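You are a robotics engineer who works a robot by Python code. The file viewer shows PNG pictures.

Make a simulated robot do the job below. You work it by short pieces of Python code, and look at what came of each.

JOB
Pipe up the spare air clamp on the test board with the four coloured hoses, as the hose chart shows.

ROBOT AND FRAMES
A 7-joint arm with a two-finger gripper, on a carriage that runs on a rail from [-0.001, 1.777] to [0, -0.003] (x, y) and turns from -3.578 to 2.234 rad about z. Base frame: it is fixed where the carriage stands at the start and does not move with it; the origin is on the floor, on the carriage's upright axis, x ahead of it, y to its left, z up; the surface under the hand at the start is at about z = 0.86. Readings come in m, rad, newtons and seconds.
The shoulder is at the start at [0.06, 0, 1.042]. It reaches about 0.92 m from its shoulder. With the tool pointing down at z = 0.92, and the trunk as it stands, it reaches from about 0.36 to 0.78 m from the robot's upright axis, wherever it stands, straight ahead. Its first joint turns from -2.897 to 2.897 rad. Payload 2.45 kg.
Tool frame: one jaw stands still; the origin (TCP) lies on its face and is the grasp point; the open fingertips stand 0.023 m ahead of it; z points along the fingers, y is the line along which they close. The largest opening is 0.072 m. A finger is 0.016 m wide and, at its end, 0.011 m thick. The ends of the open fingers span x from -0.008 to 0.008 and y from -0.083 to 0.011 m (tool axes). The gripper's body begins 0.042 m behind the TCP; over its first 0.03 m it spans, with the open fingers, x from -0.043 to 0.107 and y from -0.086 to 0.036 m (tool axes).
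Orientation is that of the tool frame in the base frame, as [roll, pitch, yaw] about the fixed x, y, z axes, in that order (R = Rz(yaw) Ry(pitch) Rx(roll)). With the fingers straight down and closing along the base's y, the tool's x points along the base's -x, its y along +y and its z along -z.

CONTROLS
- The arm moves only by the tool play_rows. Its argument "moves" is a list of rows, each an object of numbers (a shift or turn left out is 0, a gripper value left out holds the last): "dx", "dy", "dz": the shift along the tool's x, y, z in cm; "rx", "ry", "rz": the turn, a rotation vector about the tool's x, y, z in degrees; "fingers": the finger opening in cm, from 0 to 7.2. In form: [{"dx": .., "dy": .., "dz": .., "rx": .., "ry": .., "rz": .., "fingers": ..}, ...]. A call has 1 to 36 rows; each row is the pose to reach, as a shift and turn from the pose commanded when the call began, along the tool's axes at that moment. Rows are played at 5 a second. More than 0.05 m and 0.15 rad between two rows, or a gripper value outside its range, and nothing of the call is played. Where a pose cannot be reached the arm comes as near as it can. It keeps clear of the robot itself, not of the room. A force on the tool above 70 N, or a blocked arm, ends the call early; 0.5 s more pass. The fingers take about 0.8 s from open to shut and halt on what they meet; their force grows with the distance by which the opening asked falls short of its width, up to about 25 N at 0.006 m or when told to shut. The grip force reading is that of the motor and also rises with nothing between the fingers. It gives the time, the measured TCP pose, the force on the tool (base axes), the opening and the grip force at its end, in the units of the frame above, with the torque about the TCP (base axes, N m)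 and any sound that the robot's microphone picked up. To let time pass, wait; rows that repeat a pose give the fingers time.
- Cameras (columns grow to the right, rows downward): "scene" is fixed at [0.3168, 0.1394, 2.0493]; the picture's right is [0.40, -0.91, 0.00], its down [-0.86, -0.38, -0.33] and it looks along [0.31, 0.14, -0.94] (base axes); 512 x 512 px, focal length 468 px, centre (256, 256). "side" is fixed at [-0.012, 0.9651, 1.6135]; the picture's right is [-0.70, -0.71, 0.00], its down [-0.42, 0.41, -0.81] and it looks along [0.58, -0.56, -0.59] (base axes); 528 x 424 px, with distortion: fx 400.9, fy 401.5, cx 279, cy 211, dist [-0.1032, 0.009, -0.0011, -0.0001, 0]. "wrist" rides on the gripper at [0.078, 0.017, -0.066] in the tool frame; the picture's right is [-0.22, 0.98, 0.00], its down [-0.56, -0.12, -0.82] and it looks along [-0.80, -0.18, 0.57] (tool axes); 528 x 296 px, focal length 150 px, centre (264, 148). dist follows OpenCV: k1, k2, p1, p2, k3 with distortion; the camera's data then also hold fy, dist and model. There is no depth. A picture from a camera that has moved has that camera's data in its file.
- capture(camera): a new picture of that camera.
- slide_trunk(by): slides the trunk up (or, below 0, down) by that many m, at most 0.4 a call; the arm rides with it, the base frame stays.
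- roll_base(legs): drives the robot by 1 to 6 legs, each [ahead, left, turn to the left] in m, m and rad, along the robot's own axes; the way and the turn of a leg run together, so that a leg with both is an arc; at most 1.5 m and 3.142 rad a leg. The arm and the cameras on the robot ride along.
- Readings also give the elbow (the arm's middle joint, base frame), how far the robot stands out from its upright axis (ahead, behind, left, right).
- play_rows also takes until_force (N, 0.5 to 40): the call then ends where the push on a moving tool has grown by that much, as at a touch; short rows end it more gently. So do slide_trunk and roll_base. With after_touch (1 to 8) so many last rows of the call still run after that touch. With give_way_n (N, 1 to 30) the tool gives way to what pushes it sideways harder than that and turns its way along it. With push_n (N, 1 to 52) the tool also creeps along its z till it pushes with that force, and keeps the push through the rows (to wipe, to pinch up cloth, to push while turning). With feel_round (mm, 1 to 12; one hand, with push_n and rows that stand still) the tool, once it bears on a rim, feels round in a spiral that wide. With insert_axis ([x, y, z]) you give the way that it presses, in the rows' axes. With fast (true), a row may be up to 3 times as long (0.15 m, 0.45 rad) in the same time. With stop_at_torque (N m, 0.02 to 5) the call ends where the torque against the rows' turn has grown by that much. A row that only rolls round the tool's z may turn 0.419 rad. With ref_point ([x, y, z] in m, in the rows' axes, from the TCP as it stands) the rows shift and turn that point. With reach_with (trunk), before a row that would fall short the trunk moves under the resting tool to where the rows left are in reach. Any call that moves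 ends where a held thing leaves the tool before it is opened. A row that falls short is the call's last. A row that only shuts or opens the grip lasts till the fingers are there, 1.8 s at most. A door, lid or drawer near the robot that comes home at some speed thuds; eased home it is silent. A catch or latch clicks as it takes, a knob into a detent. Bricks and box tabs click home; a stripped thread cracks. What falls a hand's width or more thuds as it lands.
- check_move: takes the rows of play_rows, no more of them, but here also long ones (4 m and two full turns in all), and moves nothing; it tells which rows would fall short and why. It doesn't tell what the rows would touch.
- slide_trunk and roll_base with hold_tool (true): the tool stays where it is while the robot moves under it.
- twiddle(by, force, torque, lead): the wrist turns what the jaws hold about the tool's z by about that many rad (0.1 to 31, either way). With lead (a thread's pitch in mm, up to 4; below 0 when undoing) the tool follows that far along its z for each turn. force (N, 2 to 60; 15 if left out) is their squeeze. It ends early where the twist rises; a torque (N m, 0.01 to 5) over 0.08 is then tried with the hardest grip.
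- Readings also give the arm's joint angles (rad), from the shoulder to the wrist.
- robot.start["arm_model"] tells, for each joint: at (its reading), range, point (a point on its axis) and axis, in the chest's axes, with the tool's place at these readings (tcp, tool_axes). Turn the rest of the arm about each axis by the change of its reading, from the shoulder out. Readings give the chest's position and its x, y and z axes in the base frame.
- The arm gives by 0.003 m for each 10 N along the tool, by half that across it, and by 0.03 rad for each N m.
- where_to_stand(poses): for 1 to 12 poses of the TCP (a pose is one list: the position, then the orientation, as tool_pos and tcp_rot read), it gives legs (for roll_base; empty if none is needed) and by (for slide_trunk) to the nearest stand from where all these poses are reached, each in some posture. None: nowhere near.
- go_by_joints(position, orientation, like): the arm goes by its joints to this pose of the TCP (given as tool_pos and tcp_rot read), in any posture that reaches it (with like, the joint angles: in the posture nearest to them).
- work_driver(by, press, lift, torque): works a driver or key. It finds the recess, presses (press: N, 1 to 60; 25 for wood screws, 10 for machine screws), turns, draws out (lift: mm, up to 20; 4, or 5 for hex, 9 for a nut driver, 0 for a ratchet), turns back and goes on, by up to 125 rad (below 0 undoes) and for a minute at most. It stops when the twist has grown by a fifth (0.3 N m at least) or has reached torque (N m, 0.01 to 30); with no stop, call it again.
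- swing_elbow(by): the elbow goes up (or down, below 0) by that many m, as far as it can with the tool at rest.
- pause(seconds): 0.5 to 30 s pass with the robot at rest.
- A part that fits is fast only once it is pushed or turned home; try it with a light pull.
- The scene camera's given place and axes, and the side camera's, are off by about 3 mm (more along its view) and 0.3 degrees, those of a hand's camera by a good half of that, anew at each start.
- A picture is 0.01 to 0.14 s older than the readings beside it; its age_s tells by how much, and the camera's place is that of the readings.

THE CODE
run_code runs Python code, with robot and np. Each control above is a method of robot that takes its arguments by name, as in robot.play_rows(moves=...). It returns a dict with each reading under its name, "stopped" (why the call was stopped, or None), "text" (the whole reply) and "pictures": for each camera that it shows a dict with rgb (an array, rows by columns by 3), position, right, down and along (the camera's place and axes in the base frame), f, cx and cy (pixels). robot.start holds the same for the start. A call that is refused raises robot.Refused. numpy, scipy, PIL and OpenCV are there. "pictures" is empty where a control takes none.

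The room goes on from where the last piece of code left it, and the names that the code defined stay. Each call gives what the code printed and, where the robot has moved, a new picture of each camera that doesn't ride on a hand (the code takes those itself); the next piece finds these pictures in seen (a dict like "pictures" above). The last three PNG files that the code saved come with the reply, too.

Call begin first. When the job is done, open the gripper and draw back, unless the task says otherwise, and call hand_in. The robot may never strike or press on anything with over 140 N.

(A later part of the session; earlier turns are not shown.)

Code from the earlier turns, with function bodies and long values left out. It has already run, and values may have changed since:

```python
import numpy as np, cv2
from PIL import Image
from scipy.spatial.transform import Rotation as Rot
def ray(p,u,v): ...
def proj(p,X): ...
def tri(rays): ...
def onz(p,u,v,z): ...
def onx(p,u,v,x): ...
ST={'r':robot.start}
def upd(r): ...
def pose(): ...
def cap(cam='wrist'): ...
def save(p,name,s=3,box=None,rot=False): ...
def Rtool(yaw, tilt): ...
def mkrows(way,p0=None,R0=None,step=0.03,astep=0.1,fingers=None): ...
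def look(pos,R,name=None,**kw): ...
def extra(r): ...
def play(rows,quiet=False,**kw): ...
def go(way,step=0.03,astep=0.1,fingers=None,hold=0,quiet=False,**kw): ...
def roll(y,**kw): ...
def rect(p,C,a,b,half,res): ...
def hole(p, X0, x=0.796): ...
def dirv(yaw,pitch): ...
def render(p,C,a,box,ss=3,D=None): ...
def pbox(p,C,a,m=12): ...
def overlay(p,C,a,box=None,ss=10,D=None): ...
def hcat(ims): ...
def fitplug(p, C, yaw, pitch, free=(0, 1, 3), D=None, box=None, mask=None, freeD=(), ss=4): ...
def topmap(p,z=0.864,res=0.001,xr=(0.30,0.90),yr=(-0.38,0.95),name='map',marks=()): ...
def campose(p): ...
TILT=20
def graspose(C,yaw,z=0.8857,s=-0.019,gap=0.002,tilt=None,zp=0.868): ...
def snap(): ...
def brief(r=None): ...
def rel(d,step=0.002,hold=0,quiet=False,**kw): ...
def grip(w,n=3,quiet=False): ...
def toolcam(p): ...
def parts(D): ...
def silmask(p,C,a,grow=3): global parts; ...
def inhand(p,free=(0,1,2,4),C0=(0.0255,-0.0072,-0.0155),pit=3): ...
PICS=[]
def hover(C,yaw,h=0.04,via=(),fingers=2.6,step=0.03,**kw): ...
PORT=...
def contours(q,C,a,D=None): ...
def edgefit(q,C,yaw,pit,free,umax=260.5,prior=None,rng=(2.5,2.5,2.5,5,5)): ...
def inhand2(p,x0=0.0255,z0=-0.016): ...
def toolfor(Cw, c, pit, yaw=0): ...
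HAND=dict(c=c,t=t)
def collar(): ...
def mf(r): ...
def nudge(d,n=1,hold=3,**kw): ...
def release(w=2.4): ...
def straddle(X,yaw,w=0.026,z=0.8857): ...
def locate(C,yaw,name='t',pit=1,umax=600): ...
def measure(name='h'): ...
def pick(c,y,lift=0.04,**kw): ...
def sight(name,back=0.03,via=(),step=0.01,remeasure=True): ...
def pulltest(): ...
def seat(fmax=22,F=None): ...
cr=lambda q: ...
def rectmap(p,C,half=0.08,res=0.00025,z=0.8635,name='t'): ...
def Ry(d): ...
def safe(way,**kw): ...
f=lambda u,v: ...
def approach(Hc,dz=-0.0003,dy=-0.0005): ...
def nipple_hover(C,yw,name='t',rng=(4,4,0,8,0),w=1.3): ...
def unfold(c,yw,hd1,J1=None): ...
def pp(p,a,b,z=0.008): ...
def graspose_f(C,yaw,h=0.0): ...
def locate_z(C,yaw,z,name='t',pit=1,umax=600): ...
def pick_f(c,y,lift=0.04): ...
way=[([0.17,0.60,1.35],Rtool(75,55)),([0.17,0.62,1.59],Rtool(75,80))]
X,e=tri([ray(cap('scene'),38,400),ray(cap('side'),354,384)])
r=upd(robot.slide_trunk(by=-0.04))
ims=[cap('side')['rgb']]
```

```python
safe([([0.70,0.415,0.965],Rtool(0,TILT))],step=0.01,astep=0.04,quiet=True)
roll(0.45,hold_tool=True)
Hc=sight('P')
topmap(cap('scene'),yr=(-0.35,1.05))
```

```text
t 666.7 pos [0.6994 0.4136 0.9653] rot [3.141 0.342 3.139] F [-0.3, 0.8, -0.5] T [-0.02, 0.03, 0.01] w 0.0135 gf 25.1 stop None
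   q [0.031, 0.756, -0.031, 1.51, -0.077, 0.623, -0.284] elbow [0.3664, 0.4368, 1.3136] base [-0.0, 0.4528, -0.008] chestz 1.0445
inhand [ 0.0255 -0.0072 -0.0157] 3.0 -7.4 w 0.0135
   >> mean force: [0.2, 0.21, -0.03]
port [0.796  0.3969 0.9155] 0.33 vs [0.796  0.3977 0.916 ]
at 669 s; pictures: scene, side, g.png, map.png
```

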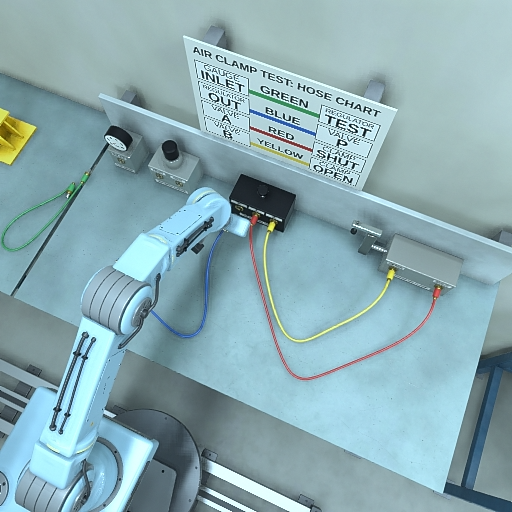

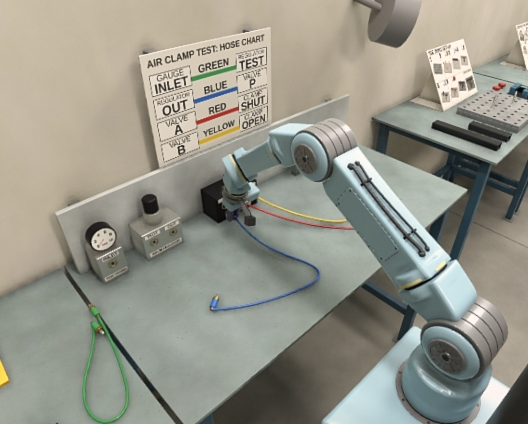

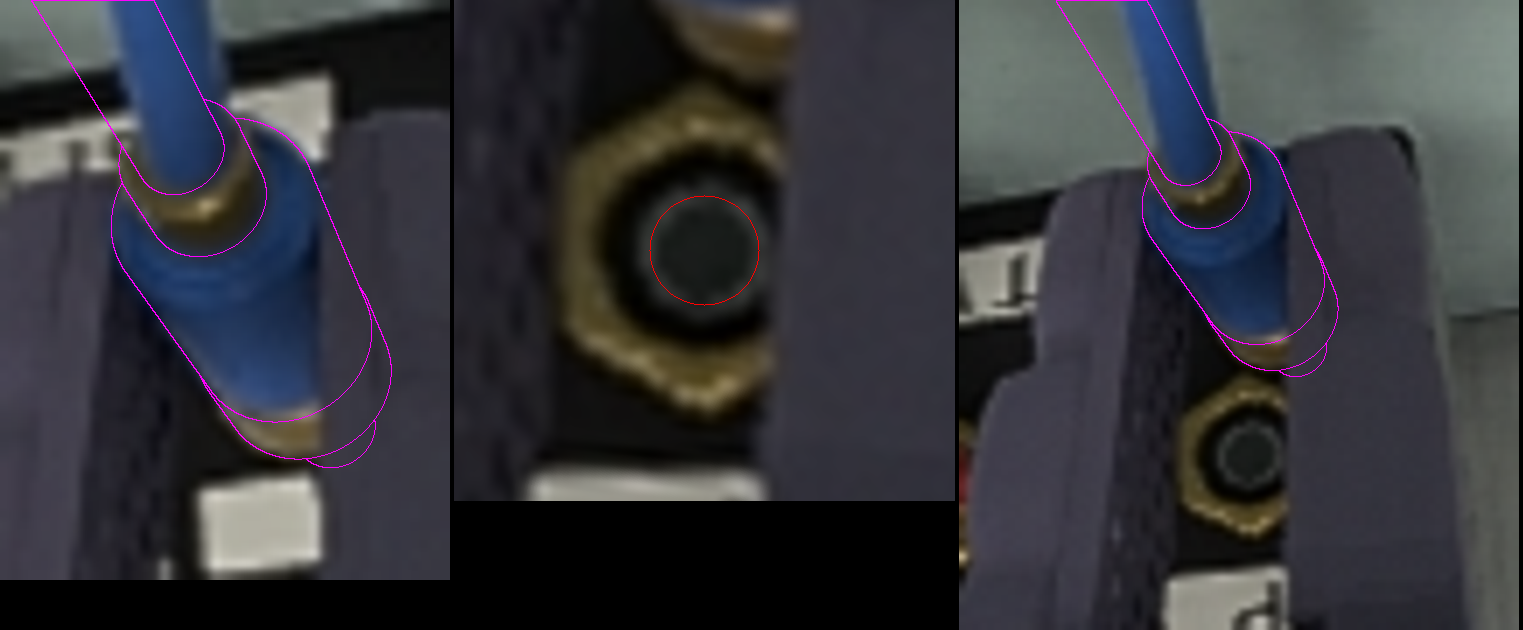

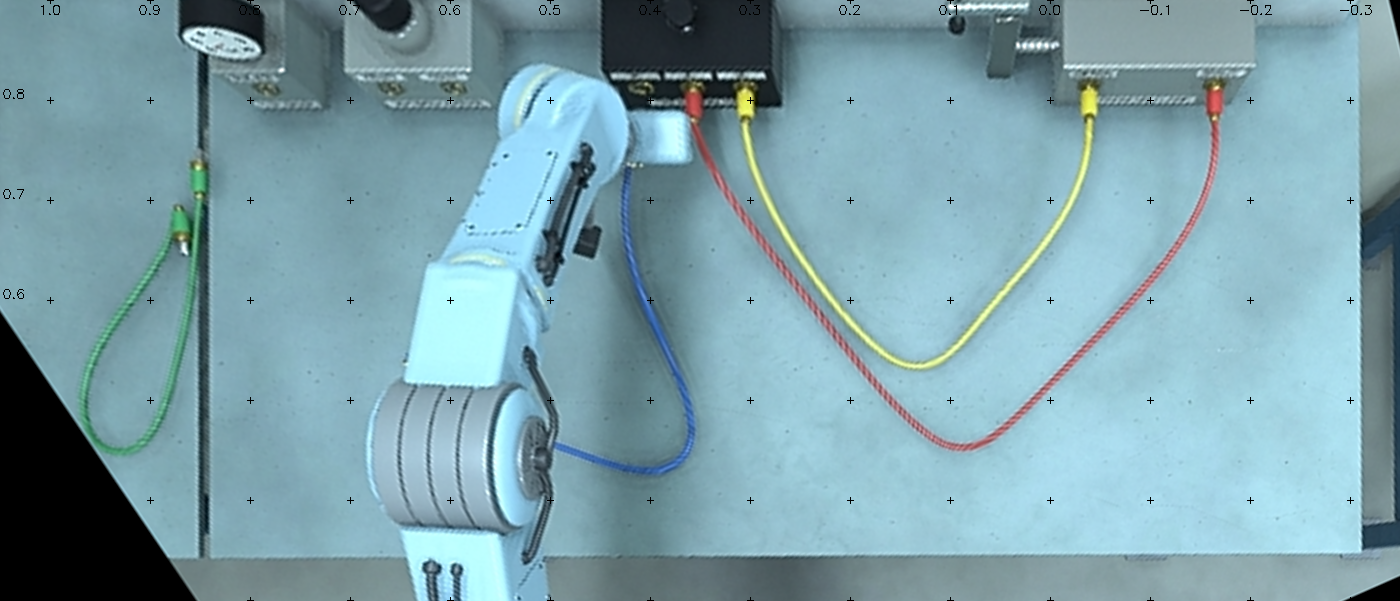

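```python
HAND.update(c=np.array([0.0255,-0.0072,-0.0162]),t=1.8)
Hc=(Hc*2+np.array(PORT['P']))/3
ok=False
if approach(Hc,dy=-0.0002):
    if seat(): print('snapped');ok=pulltest()
save(snap(),'a1',6,box=(190,70,330,190))
if ok:
    release(2.2)
    safe(([0.54,0.66,1.0],Rtool(0,5)),quiet=True)
    upd(robot.pause(seconds=2))
    p1=snap();save(p1,'a2',2);rectmap(p1,[0.58,0.62],half=0.1)
```

```text
>> mean force: [-0.02, 0.02, -0.08]
pre collar [0.774  0.3987 0.914 ] port [0.796  0.3972 0.9157]
touch collar [0.7873 0.3965 0.916 ] F [0.1, 0.0, 0.2] stopped in row 18: t []
collar [0.7875 0.3968 0.9158] F [-4.07  0.91  0.18] T [0.0, 0.01, 0.03] w 0.0135 []
collar [0.7885 0.3979 0.9161] F [-5.88  0.29  0.29] T [0.05, 0.09, -0.05] w 0.0135 []
collar [0.7897 0.3978 0.9148] F [-3.52  0.    0.38] T [-0.01, 0.03, -0.07] w 0.0135 []
collar [0.7905 0.3975 0.9153] F [-6.55  0.41  1.24] T [-0.02, 0.08, -0.01] w 0.0135 []
collar [0.7912 0.3973 0.9161] F [-8.32  0.07 -0.65] T [-0.01, 0.2, -0.04] w 0.0135 []
collar [0.7914 0.3977 0.9156] F [-11.39   0.8   -0.7 ] T [0.03, 0.21, -0.05] w 0.0135 []
collar [0.7918 0.3976 0.9155] F [-13.04   1.03   0.49] T [0.01, 0.17, -0.08] w 0.0135 []
collar [0.7927 0.3981 0.9151] F [-15.33   0.05   1.06] T [0.05, 0.22, -0.09] w 0.0135 []
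collar [0.7961 0.3971 0.9153] F [-11.67   1.03  -0.28] T [0.01, 0.2, -0.04] w 0.0135 ['heard: snap']
collar [0.7977 0.3976 0.9157] F [-12.94   0.24  -1.66] T [0.02, 0.23, -0.08] w 0.0135 []
collar [0.7977 0.3977 0.9157] F [-16.67   0.85   0.64] T [0.01, 0.22, -0.08] w 0.0135 []
snapped
collar [0.7968 0.3974 0.916 ] F [-2.44 -0.39 -2.22] T [-0.02, 0.13, -0.03] w 0.0135 []
collar [0.7971 0.3974 0.9158] F [-0.2   0.16 -2.71] T [0.02, 0.07, -0.02] w 0.0135 []
collar [0.7969 0.3975 0.9156] F [ 3.42 -0.95 -3.2 ] T [0.04, -0.01, -0.04] w 0.0135 []
collar [0.7965 0.3974 0.9161] F [ 5.6  -0.91 -3.06] T [0.02, -0.01, -0.01] w 0.0135 []
collar [0.7973 0.3979 0.9154] F [-0.68 -0.3  -2.62] T [0.02, 0.03, 0.01] w 0.0135 []
HOLDS
   >> mean force: [-0.21, 0.73, -0.63]
t 693.5 pos [0.7272 0.4069 0.9754] rot [3.141 0.317 3.138] F [0.2, -0.9, 0.6] T [0.0, 0.01, -0.02] w 0.0216 gf 0.1 stop None
   q [0.037, 0.815, -0.038, 1.34, -0.122, 0.778, -0.326] elbow [0.3812, 0.4303, 1.2953] base [0.0001, 0.4527, -0.008] chestz 1.0455
at 698 s; pictures: scene, side, a1.png, a2.png, t.png
```

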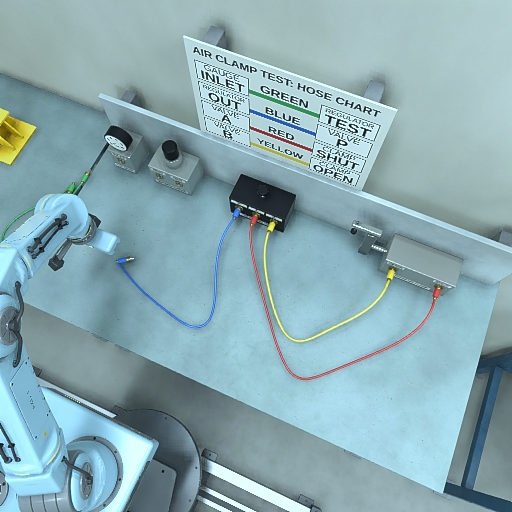

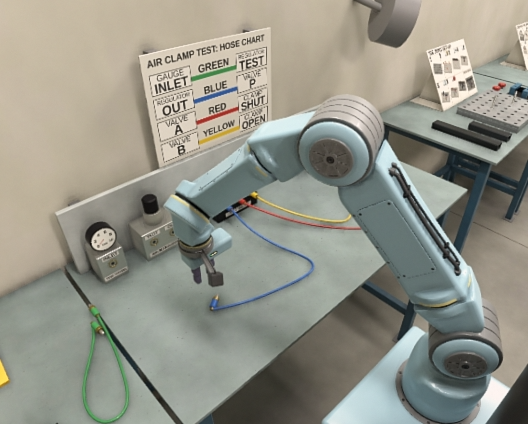

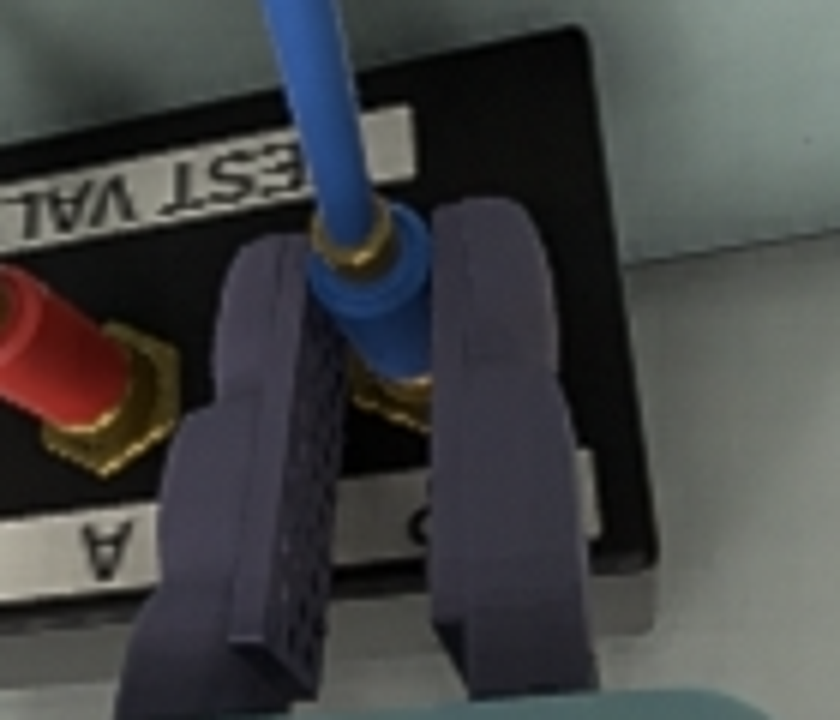

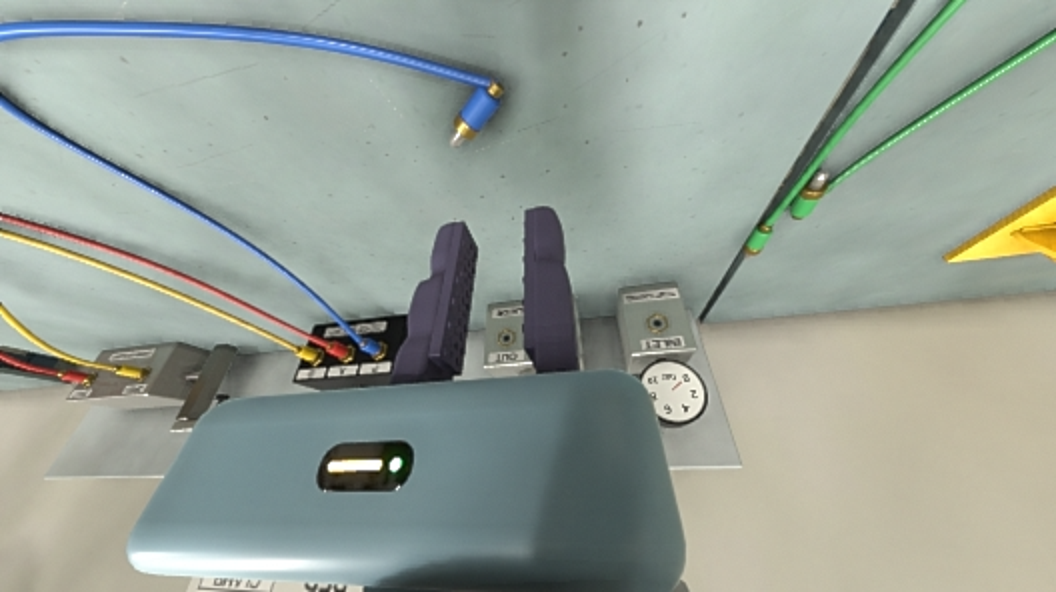

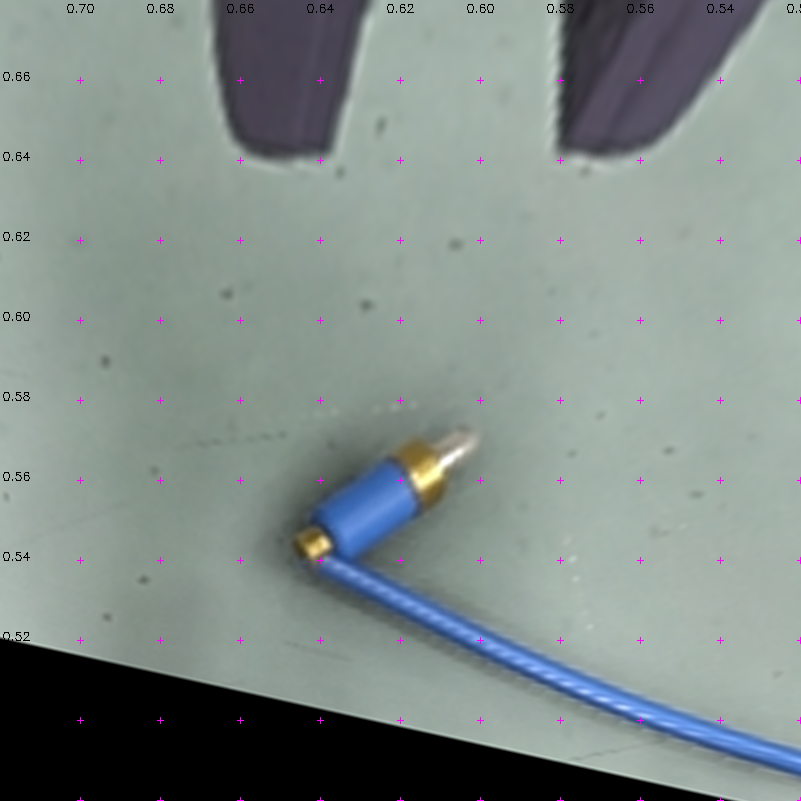

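```python
roll(0.6)
hover([0.560,0.613],-55,h=0.045,fingers=2.1,s=-0.016)
c,y=locate([0.560,0.613],-55)
p=PICS[-1];P,R=graspose(c,y,s=-0.016)
t=rectmap(p,c,half=0.05,res=0.000125,name=None,z=0.8635)
def foot(t,C,res,P,R,w):
    n=t.shape[0]//2
    for y0,y1 in((0,0.011),(-w-0.011,-w)):
        pts=np.array([P+R@[a,b,0.023] for a,b in((-0.008,y0),(0.008,y0),(0.008,y1),(-0.008,y1))])
        cv2.polylines(t,[np.round(np.stack([n-(pts[:,1]-C[1])/res,n-(pts[:,0]-C[0])/res],1)).astype(np.int32)],True,(255,0,0),1)
    return t
Image.fromarray(foot(t,c,0.000125,P,R,0.021)).save('f.png')
```

```text
t 699.8 pos [0.5402 0.8058 1.0003] rot [-3.138  0.084 -3.137] F [0.3, -0.5, -0.5] T [0.01, 0.0, -0.02] w 0.0216 gf 0.1 stop None
   q [-0.518, 0.552, -0.115, 1.759, -0.197, 0.883, 0.15] elbow [0.2749, 0.7119, 1.3699] base [0.0002, 0.5981, -0.014] chestz 1.0442
t 702.2 pos [0.5539 0.6383 0.9309] rot [-3.14   0.346  2.181] F [0.0, -0.5, -0.8] T [-0.01, 0.01, 0.02] w 0.0216 gf 0.1 stop None
   q [-0.63, 0.684, -0.576, 1.972, -0.031, 0.489, 0.934] elbow [0.3012, 0.7432, 1.3396] base [0.0054, 0.5976, -0.013] chestz 1.0442
plug [0.5592 0.6163 0.8685] -56.1 -10.98
at 702 s; pictures: scene, side, t.png, f.png
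```

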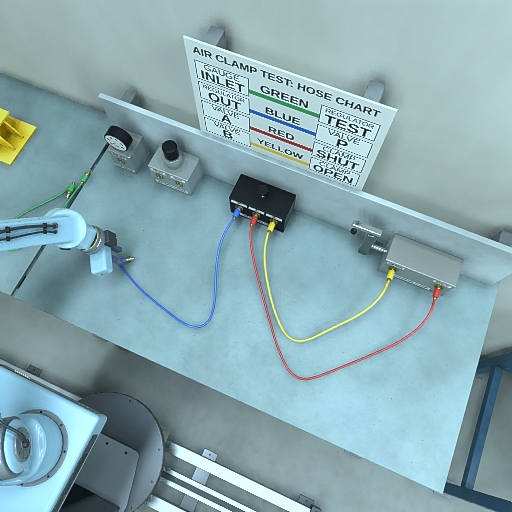

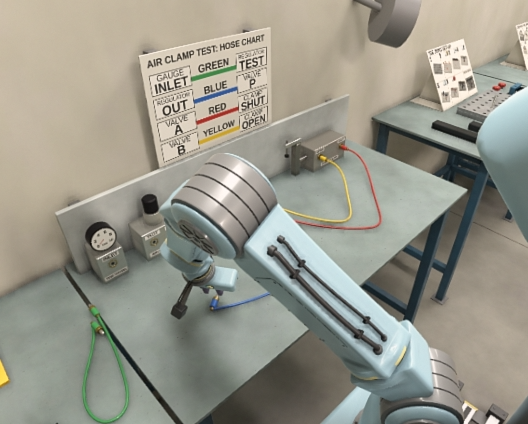

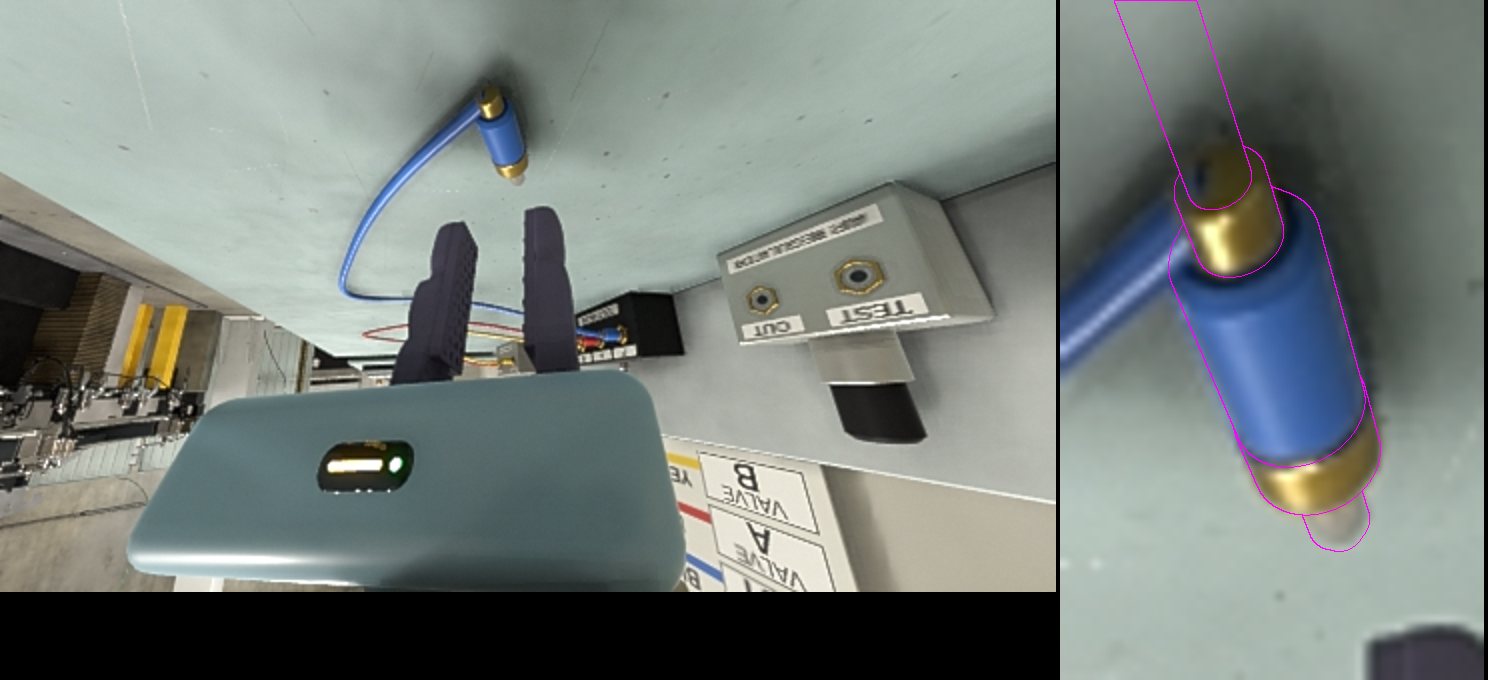

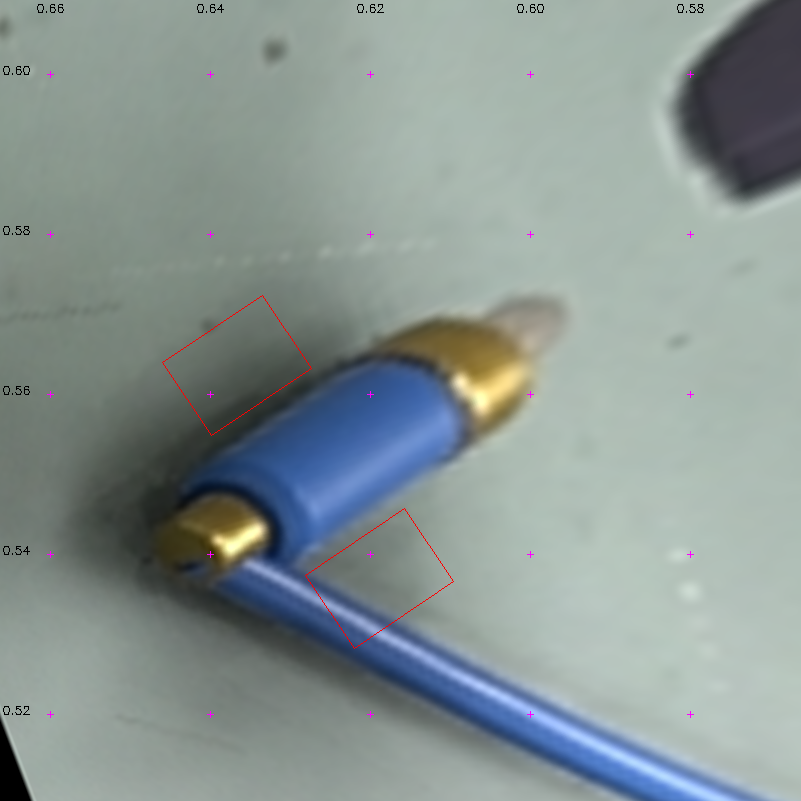

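```python
def pick2(c,y,s0=-0.009,s1=-0.019,lift=0.04):
    P,R=graspose(c,y,s=s0)
    go([(np.array([P[0],P[1],0.915]),R),(P+[0,0,0.006],R)],step=0.008,quiet=True)
    r=rel([0,0,-0.011],step=0.001,until_force=2.5,quiet=True)
    snap();print('down at',pose()[0])
    if pose()[0][2]>0.8875: print('TOO HIGH');save(snap(),'h',3);return None
    rel((s1-s0)*dirv(y,0)+[0,0,0.0004],step=0.001,hold=2,quiet=True)
    p=snap();PICS.append(p)
    grip(0,quiet=True);print('width',ST['r']['gripper_width'])
    if not 0.012<ST['r']['gripper_width']<0.0155: print('ODD WIDTH');save(snap(),'h',3);return None
    rel([0,0,lift],step=0.008,hold=4,quiet=True)
    c,t,im=measure();HAND.update(c=c,t=t)
    crop=lambda q:np.array(Image.fromarray(q['rgb']).crop((200,70,300,170)).resize((580,580),Image.BICUBIC))
    Image.fromarray(hcat([crop(p),crop(PICS[-1]),im])).save('h.png')
    return True
pick2(c,y)
```

```text
t 706.4 pos [0.5604 0.634  0.8843] rot [-3.138  0.353  2.164] F [-0.4, 0.8, 0.0] T [-0.02, 0.03, 0.0] w 0.0216 gf 0.2 stop stopped in row 11: the force on the tool changed by as much as was asked; the commanded pose now lies on the row's line, as far along as the tool got
   q [-0.593, 0.785, -0.539, 1.965, 0.031, 0.386, 0.97] elbow [0.3279, 0.7496, 1.3105] base [0.0054, 0.5976, -0.013] chestz 1.0442
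   >> stopped in row 11: the force on the tool changed by as much as was asked; the commanded pose now lies on the row's line, as far along as the tool got
down at [0.5598 0.6341 0.8846]
   >> mean force: [0.17, -0.09, -0.27]
   >> mean force: [0.16, -0.04, -0.07]
width 0.0149
   >> mean force: [-0.19, -0.25, -0.3]
inhand [ 0.0234 -0.0085 -0.0174] 0.6 -5.4 w 0.0149
at 712 s; pictures: scene, side, h.png
```

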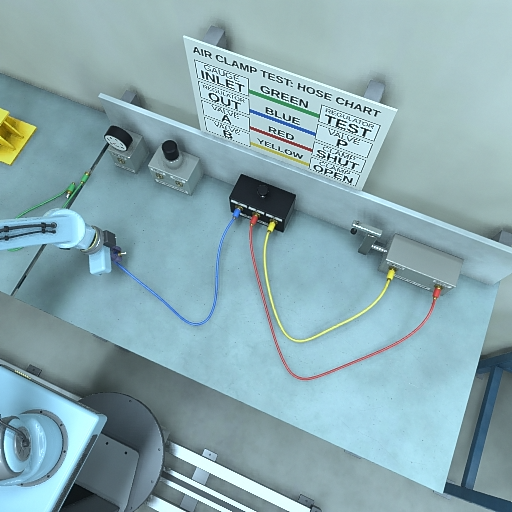

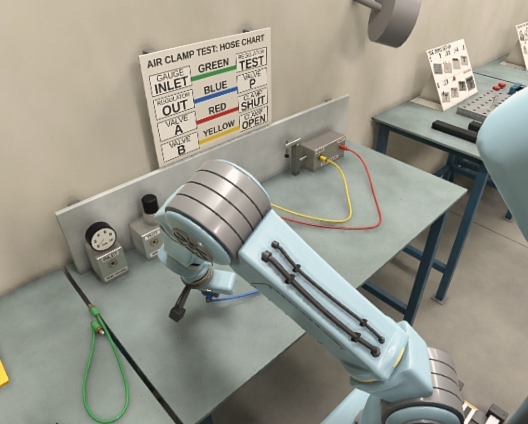

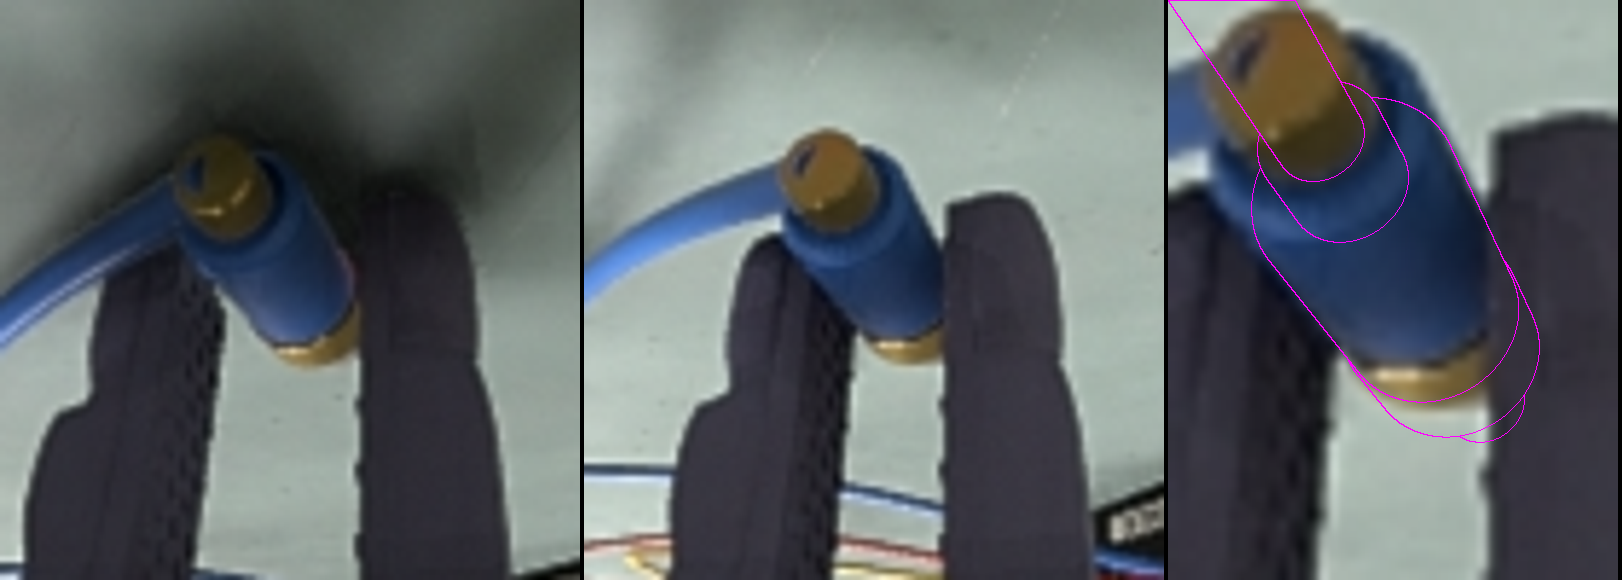

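```python
P0,R0=pose();y0=y
jl=np.array([-0.0205,-0.0075,0])
Rz=lambda d:Rot.from_euler('z',d,degrees=True).as_matrix()
J=P0+Rz(y0)@jl;J1=np.array([0.56,0.645,J[2]]);way=[]
for f in np.linspace(0,1,12):
    hd=y0+(52-y0)*f;P=J+(J1-J)*f-Rz(hd)@jl;P[2]=P0[2]+(0.893-P0[2])*min(1,f*2);way.append((P,Rtool(hd,TILT)))
safe(way,astep=0.09,hold=4)
save(snap(),'a1',2)
rel([0,0,-0.009],step=0.001,until_force=2.5,quiet=True)
grip(2.6,n=6,quiet=True)
P,R=pose();go((P+R[:,1]*0.002+[0,0,0.002],R),hold=3,quiet=True)
rel([0,0,0.04],step=0.01,quiet=True)
Cg=J1+0.036*dirv(52,0)
hover(Cg,52,h=0.045)
c,y=locate(Cg,52)
```

```text
t 717.9 pos [0.5654 0.666  0.8925] rot [ 3.139  0.353 -2.231] F [0.7, -0.6, 0.9] T [-0.02, -0.01, -0.01] w 0.0147 gf 24.2 stop None
   q [0.408, 0.791, 0.637, 1.983, -0.667, 0.339, -0.447] elbow [0.3531, 0.4932, 1.3078] base [0.0054, 0.5976, -0.013] chestz 1.0442
   >> mean force: [-0.1, -0.04, 0.09]
t 720.6 pos [0.5657 0.665  0.8846] rot [ 3.138  0.353 -2.231] F [0.4, -0.1, 0.0] T [-0.01, 0.04, 0.01] w 0.0147 gf 25.1 stop stopped in row 10: the force on the tool changed by as much as was asked; the commanded pose now lies on the row's line, as far along as the tool got
   q [0.394, 0.803, 0.616, 1.984, -0.668, 0.316, -0.435] elbow [0.3558, 0.4958, 1.3024] base [0.0054, 0.5976, -0.013] chestz 1.0442
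   >> stopped in row 10: the force on the tool changed by as much as was asked; the commanded pose now lies on the row's line, as far along as the tool got
   >> mean force: [0.12, 0.09, -0.11]
   >> mean force: [-0.65, -0.1, -0.06]
t 725.2 pos [0.5592 0.6585 0.9297] rot [-3.141  0.349 -2.234] F [-0.5, -0.3, 1.1] T [-0.02, 0.03, 0.01] w 0.0256 gf 0.0 stop None
   q [0.476, 0.717, 0.712, 2.002, -0.637, 0.415, -0.496] elbow [0.3262, 0.4829, 1.3319] base [0.0054, 0.5976, -0.013] chestz 1.0442
plug [0.5805 0.674  0.8685] 52.5 -11.4
at 725 s; pictures: scene, side, a1.png, t.png
```

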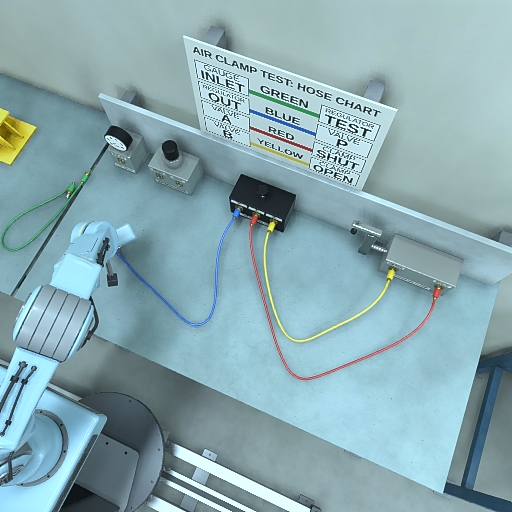

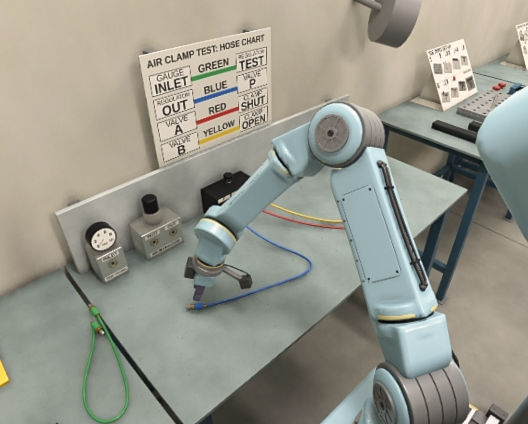

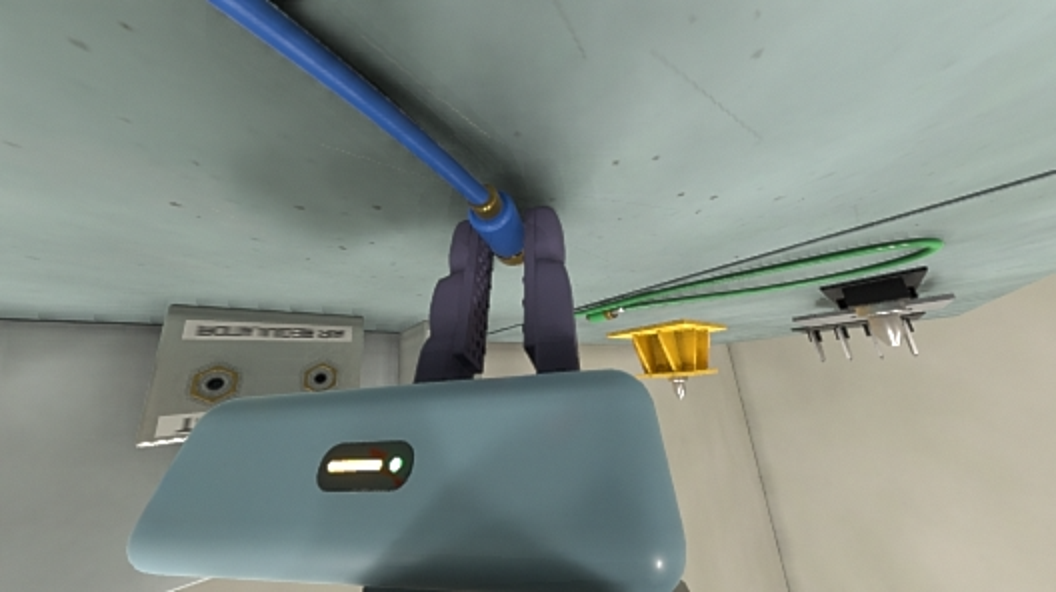

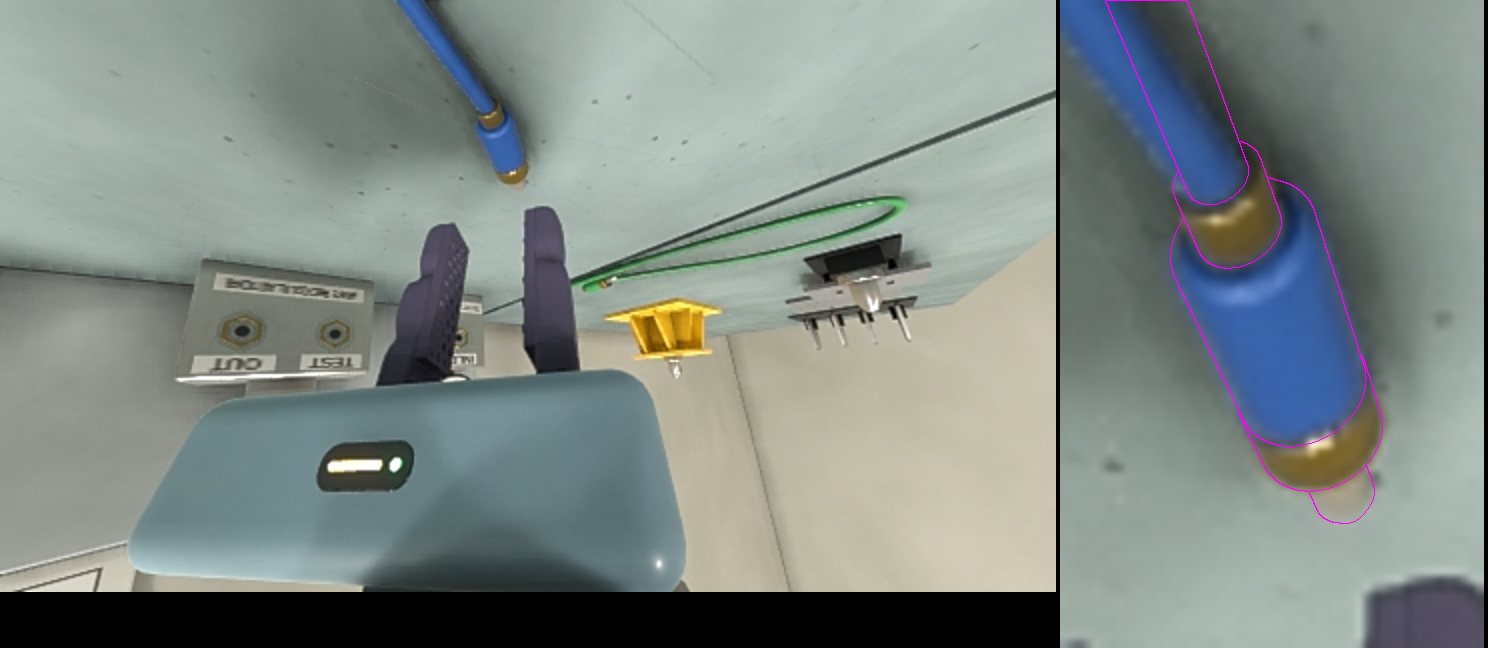

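```python
PORT['OUT']=[0.796,0.5772,0.9157];PORT['TEST']=[0.796,0.6372,0.9157];PORT['INLET']=[0.796,0.7575,0.9157]
if pick(c,y):
    h0=dict(HAND)
    Hc=sight('OUT',via=[([0.64,0.62,0.94],Rtool(25,TILT)),([0.705,0.595,0.95],Rtool(0,TILT))])
```

```text
t 729.5 pos [0.5571 0.6585 0.8849] rot [-3.14   0.351 -2.226] F [0.3, -0.7, 0.6] T [-0.02, -0.01, 0.02] w 0.0256 gf 0.0 stop stopped in row 11: the force on the tool changed by as much as was asked; the commanded pose now lies on the row's line, as far along as the tool got
   q [0.407, 0.785, 0.606, 2.018, -0.661, 0.291, -0.44] elbow [0.3517, 0.4911, 1.3102] base [0.0054, 0.5976, -0.013] chestz 1.0441
   >> stopped in row 11: the force on the tool changed by as much as was asked; the commanded pose now lies on the row's line, as far along as the tool got
down at [0.5572 0.6584 0.884 ]
   >> mean force: [-0.08, -0.34, -0.03]
width 0.0134
inhand [ 0.0266 -0.007  -0.0159] 1.9 -7.8 w 0.0134
inhand [ 0.0252 -0.0075 -0.0181] -2.3 -6.0 w 0.0134
   >> mean force: [0.18, 0.03, -0.14]
port [0.796  0.5779 0.9145] 0.02 vs [0.796  0.5772 0.9157]
at 738 s; pictures: scene, side, h.png, g.png
```

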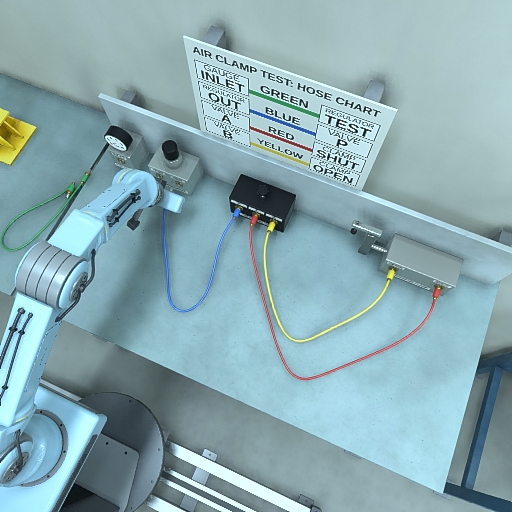

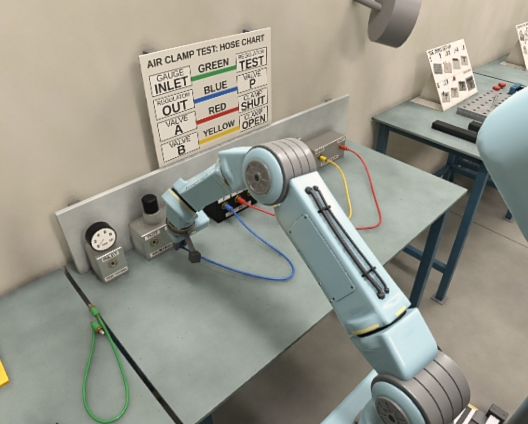

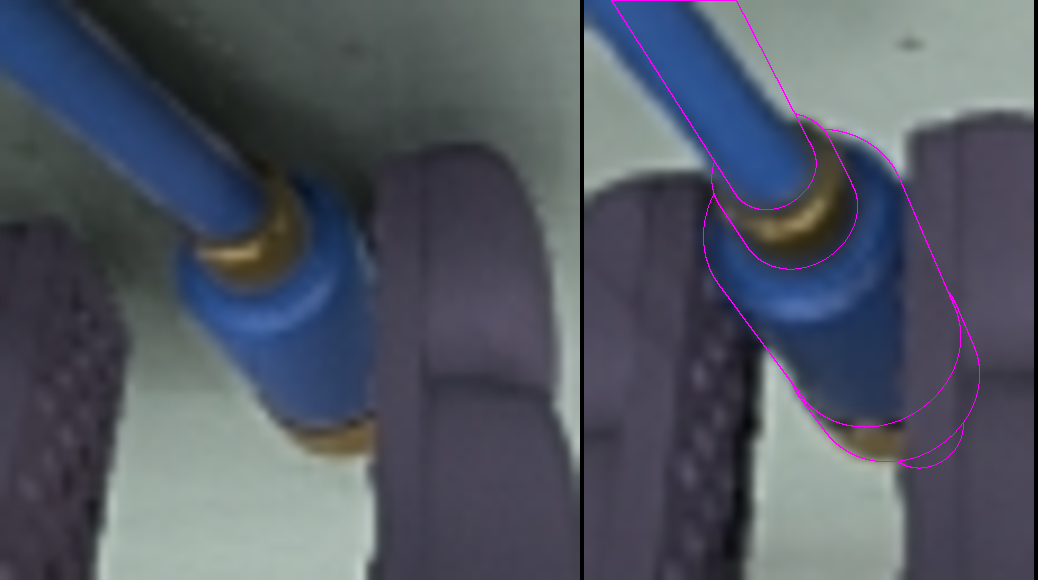

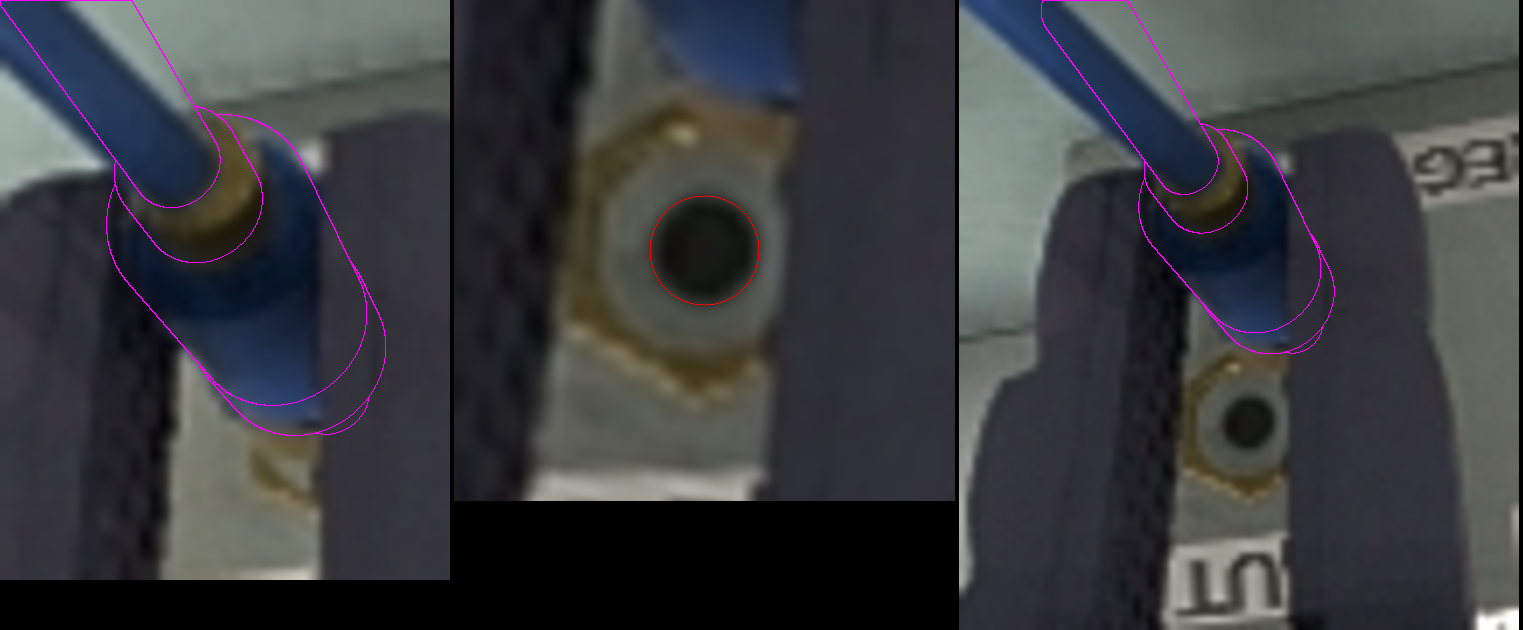

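```python
HAND.update(c=np.array([0.026,-0.007,-0.016]),t=1.5)
Hc=(Hc+np.array(PORT['OUT']))/2
ok=False
if approach(Hc,dy=-0.0002):
    if seat(): print('snapped');ok=pulltest()
save(snap(),'a1',6,box=(190,70,330,190))
if ok:
    release(2.2)
    safe(([0.66,0.70,1.02],Rtool(0,TILT)),quiet=True)
    roll(0.78)
    save(snap(),'a2',2,rot=True)
```

```text
>> mean force: [0.13, 0.02, -0.52]
pre collar [0.7725 0.5782 0.9159] port [0.796  0.5776 0.9151]
touch collar [0.7842 0.5769 0.9148] F [0.8, 0.8, -0.4] stopped in row 15: t []
collar [0.786  0.5769 0.915 ] F [-1.22  1.91 -0.05] T [0.02, 0.06, 0.06] w 0.0134 []
collar [0.7854 0.5778 0.9153] F [-2.88  1.58 -0.32] T [0.0, 0.02, 0.11] w 0.0134 []
collar [0.7868 0.5773 0.9148] F [-4.92  1.18 -0.36] T [0.03, 0.04, 0.05] w 0.0134 []
collar [0.7881 0.5767 0.9139] F [-4.12  1.19 -0.15] T [0.0, 0.05, 0.01] w 0.0134 []
collar [0.7888 0.5773 0.915 ] F [-5.34  1.24  0.6 ] T [0.06, 0.07, 0.07] w 0.0134 []
collar [0.7901 0.5775 0.915 ] F [-7.79  0.44  0.72] T [0.02, 0.09, -0.01] w 0.0134 []
collar [0.7904 0.5775 0.915 ] F [-8.84  0.88  0.58] T [0.03, 0.12, 0.0] w 0.0134 []
collar [0.7909 0.5767 0.9156] F [-11.89   0.62   0.68] T [-0.01, 0.15, -0.09] w 0.0134 []
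collar [0.7914 0.5771 0.915 ] F [-14.7    0.14   0.9 ] T [0.0, 0.2, -0.05] w 0.0134 []
collar [0.7917 0.5771 0.9151] F [-16.1    0.31   0.99] T [0.01, 0.25, -0.1] w 0.0134 []
collar [0.7947 0.5773 0.9158] F [-12.41   0.54   0.12] T [-0.02, 0.2, -0.04] w 0.0134 ['heard: snap']
collar [0.7947 0.5773 0.9158] F [-11.63   0.46   0.17] T [0.02, 0.19, -0.08] w 0.0134 []
collar [0.7953 0.5772 0.9152] F [-15.93   0.11  -0.18] T [-0.01, 0.24, -0.07] w 0.0134 []
collar [0.7958 0.5778 0.9156] F [-18.55  -0.35   0.23] T [0.05, 0.29, -0.08] w 0.0134 []
snapped
collar [0.7955 0.5771 0.9152] F [-7.05  1.05  0.28] T [0.02, 0.17, -0.02] w 0.0134 []
collar [0.7955 0.5771 0.9151] F [-6.48  0.85 -0.05] T [0.04, 0.19, 0.0] w 0.0134 []
collar [0.7953 0.5769 0.9158] F [-2.61 -0.07 -0.35] T [0.0, 0.1, -0.03] w 0.0134 []
collar [0.7953 0.5769 0.9158] F [ 0.26  0.11 -2.47] T [-0.02, 0.11, 0.0] w 0.0134 []
collar [0.7957 0.5774 0.9153] F [ 3.72 -0.74 -2.9 ] T [0.03, 0.09, 0.02] w 0.0134 []
collar [0.7959 0.5772 0.9154] F [ 6.02 -0.32 -2.76] T [0.02, 0.05, 0.06] w 0.0134 []
collar [0.795  0.5771 0.9152] F [-0.58 -0.12 -2.24] T [0.01, 0.07, 0.01] w 0.0134 []
HOLDS
   >> mean force: [-0.4, 0.58, -0.61]
t 766.6 pos [0.7251 0.5879 0.9738] rot [-3.137  0.324  3.138] F [-0.2, -0.5, 0.5] T [0.0, 0.02, -0.02] w 0.0218 gf 0.1 stop None
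   q [0.141, 0.817, 0.248, 1.37, -0.496, 0.77, -0.002] elbow [0.38, 0.5559, 1.2979] base [0.0054, 0.5976, -0.013] chestz 1.0454
t 769.8 pos [0.6602 0.882  1.021 ] rot [ 3.135  0.349 -3.141] F [-0.1, 0.0, 0.6] T [-0.02, -0.01, -0.02] w 0.0218 gf 0.0 stop None
   q [-0.068, 0.621, 0.195, 1.595, -0.492, 0.71, 0.237] elbow [0.326, 0.8018, 1.351] base [0.0022, 0.7773, -0.013] chestz 1.0452
at 770 s; pictures: scene, side, a1.png, a2.png
```

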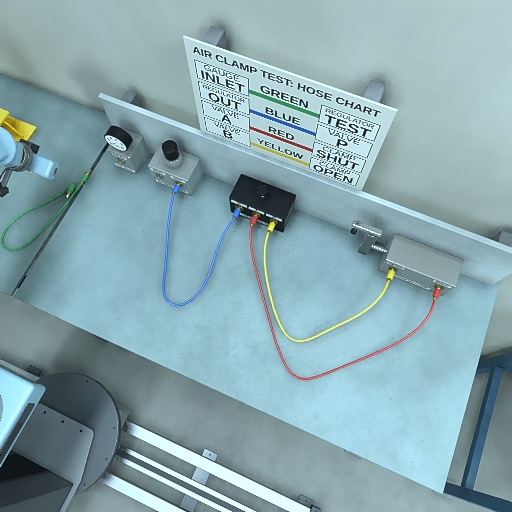

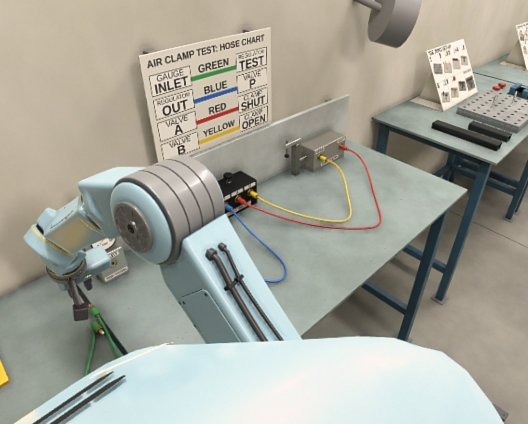

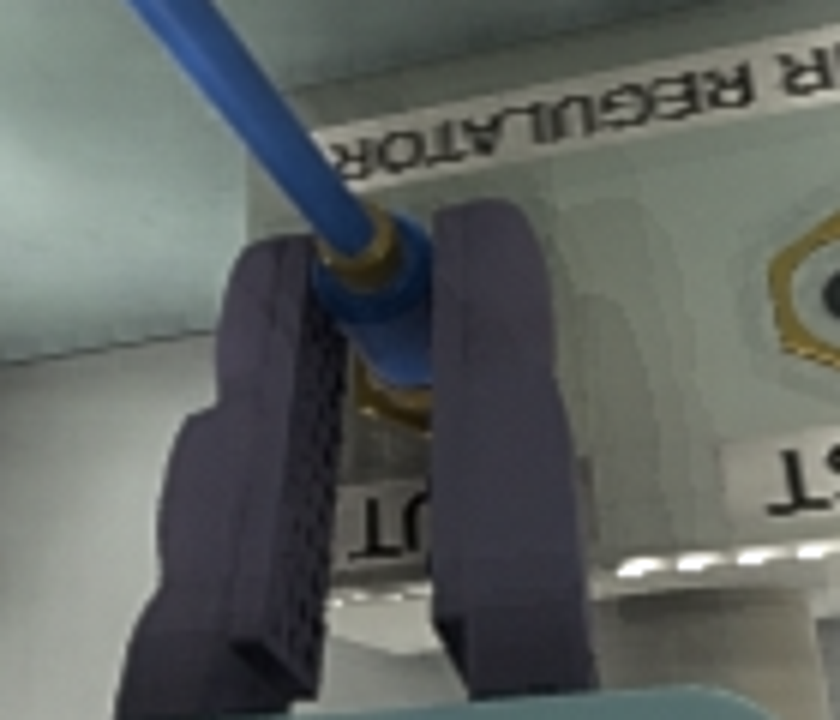

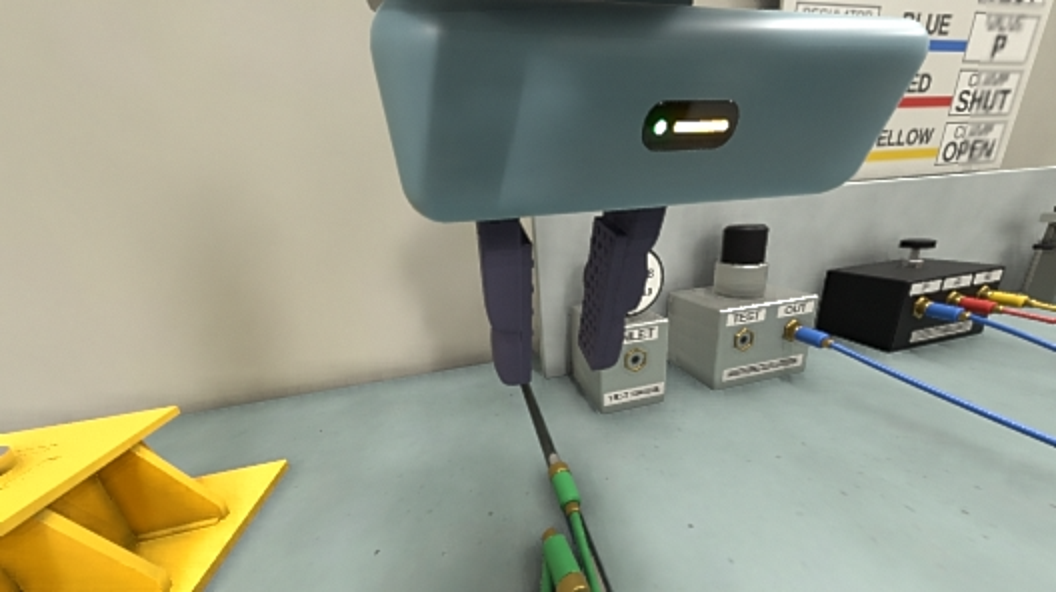

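```python
hover([0.74,0.848],0,h=0.045,fingers=2.3)
c,y=locate_z([0.74,0.848],0,0.8665)
save(PICS[-1],'a1',7,box=(200,0,330,120))
```

```text
t 771.2 pos [0.7147 0.8578 0.9312] rot [-3.139  0.347 -3.139] F [0.3, -0.2, -0.4] T [0.0, 0.02, 0.01] w 0.0223 gf 0.0 stop None
   q [-0.047, 0.85, 0.164, 1.447, -0.494, 0.613, 0.227] elbow [0.3879, 0.7978, 1.2856] base [0.001, 0.7812, -0.01] chestz 1.0452
plug [0.7436 0.852  0.8665] -0.2 -10.06
at 771 s; pictures: scene, side, t.png, a1.png
```

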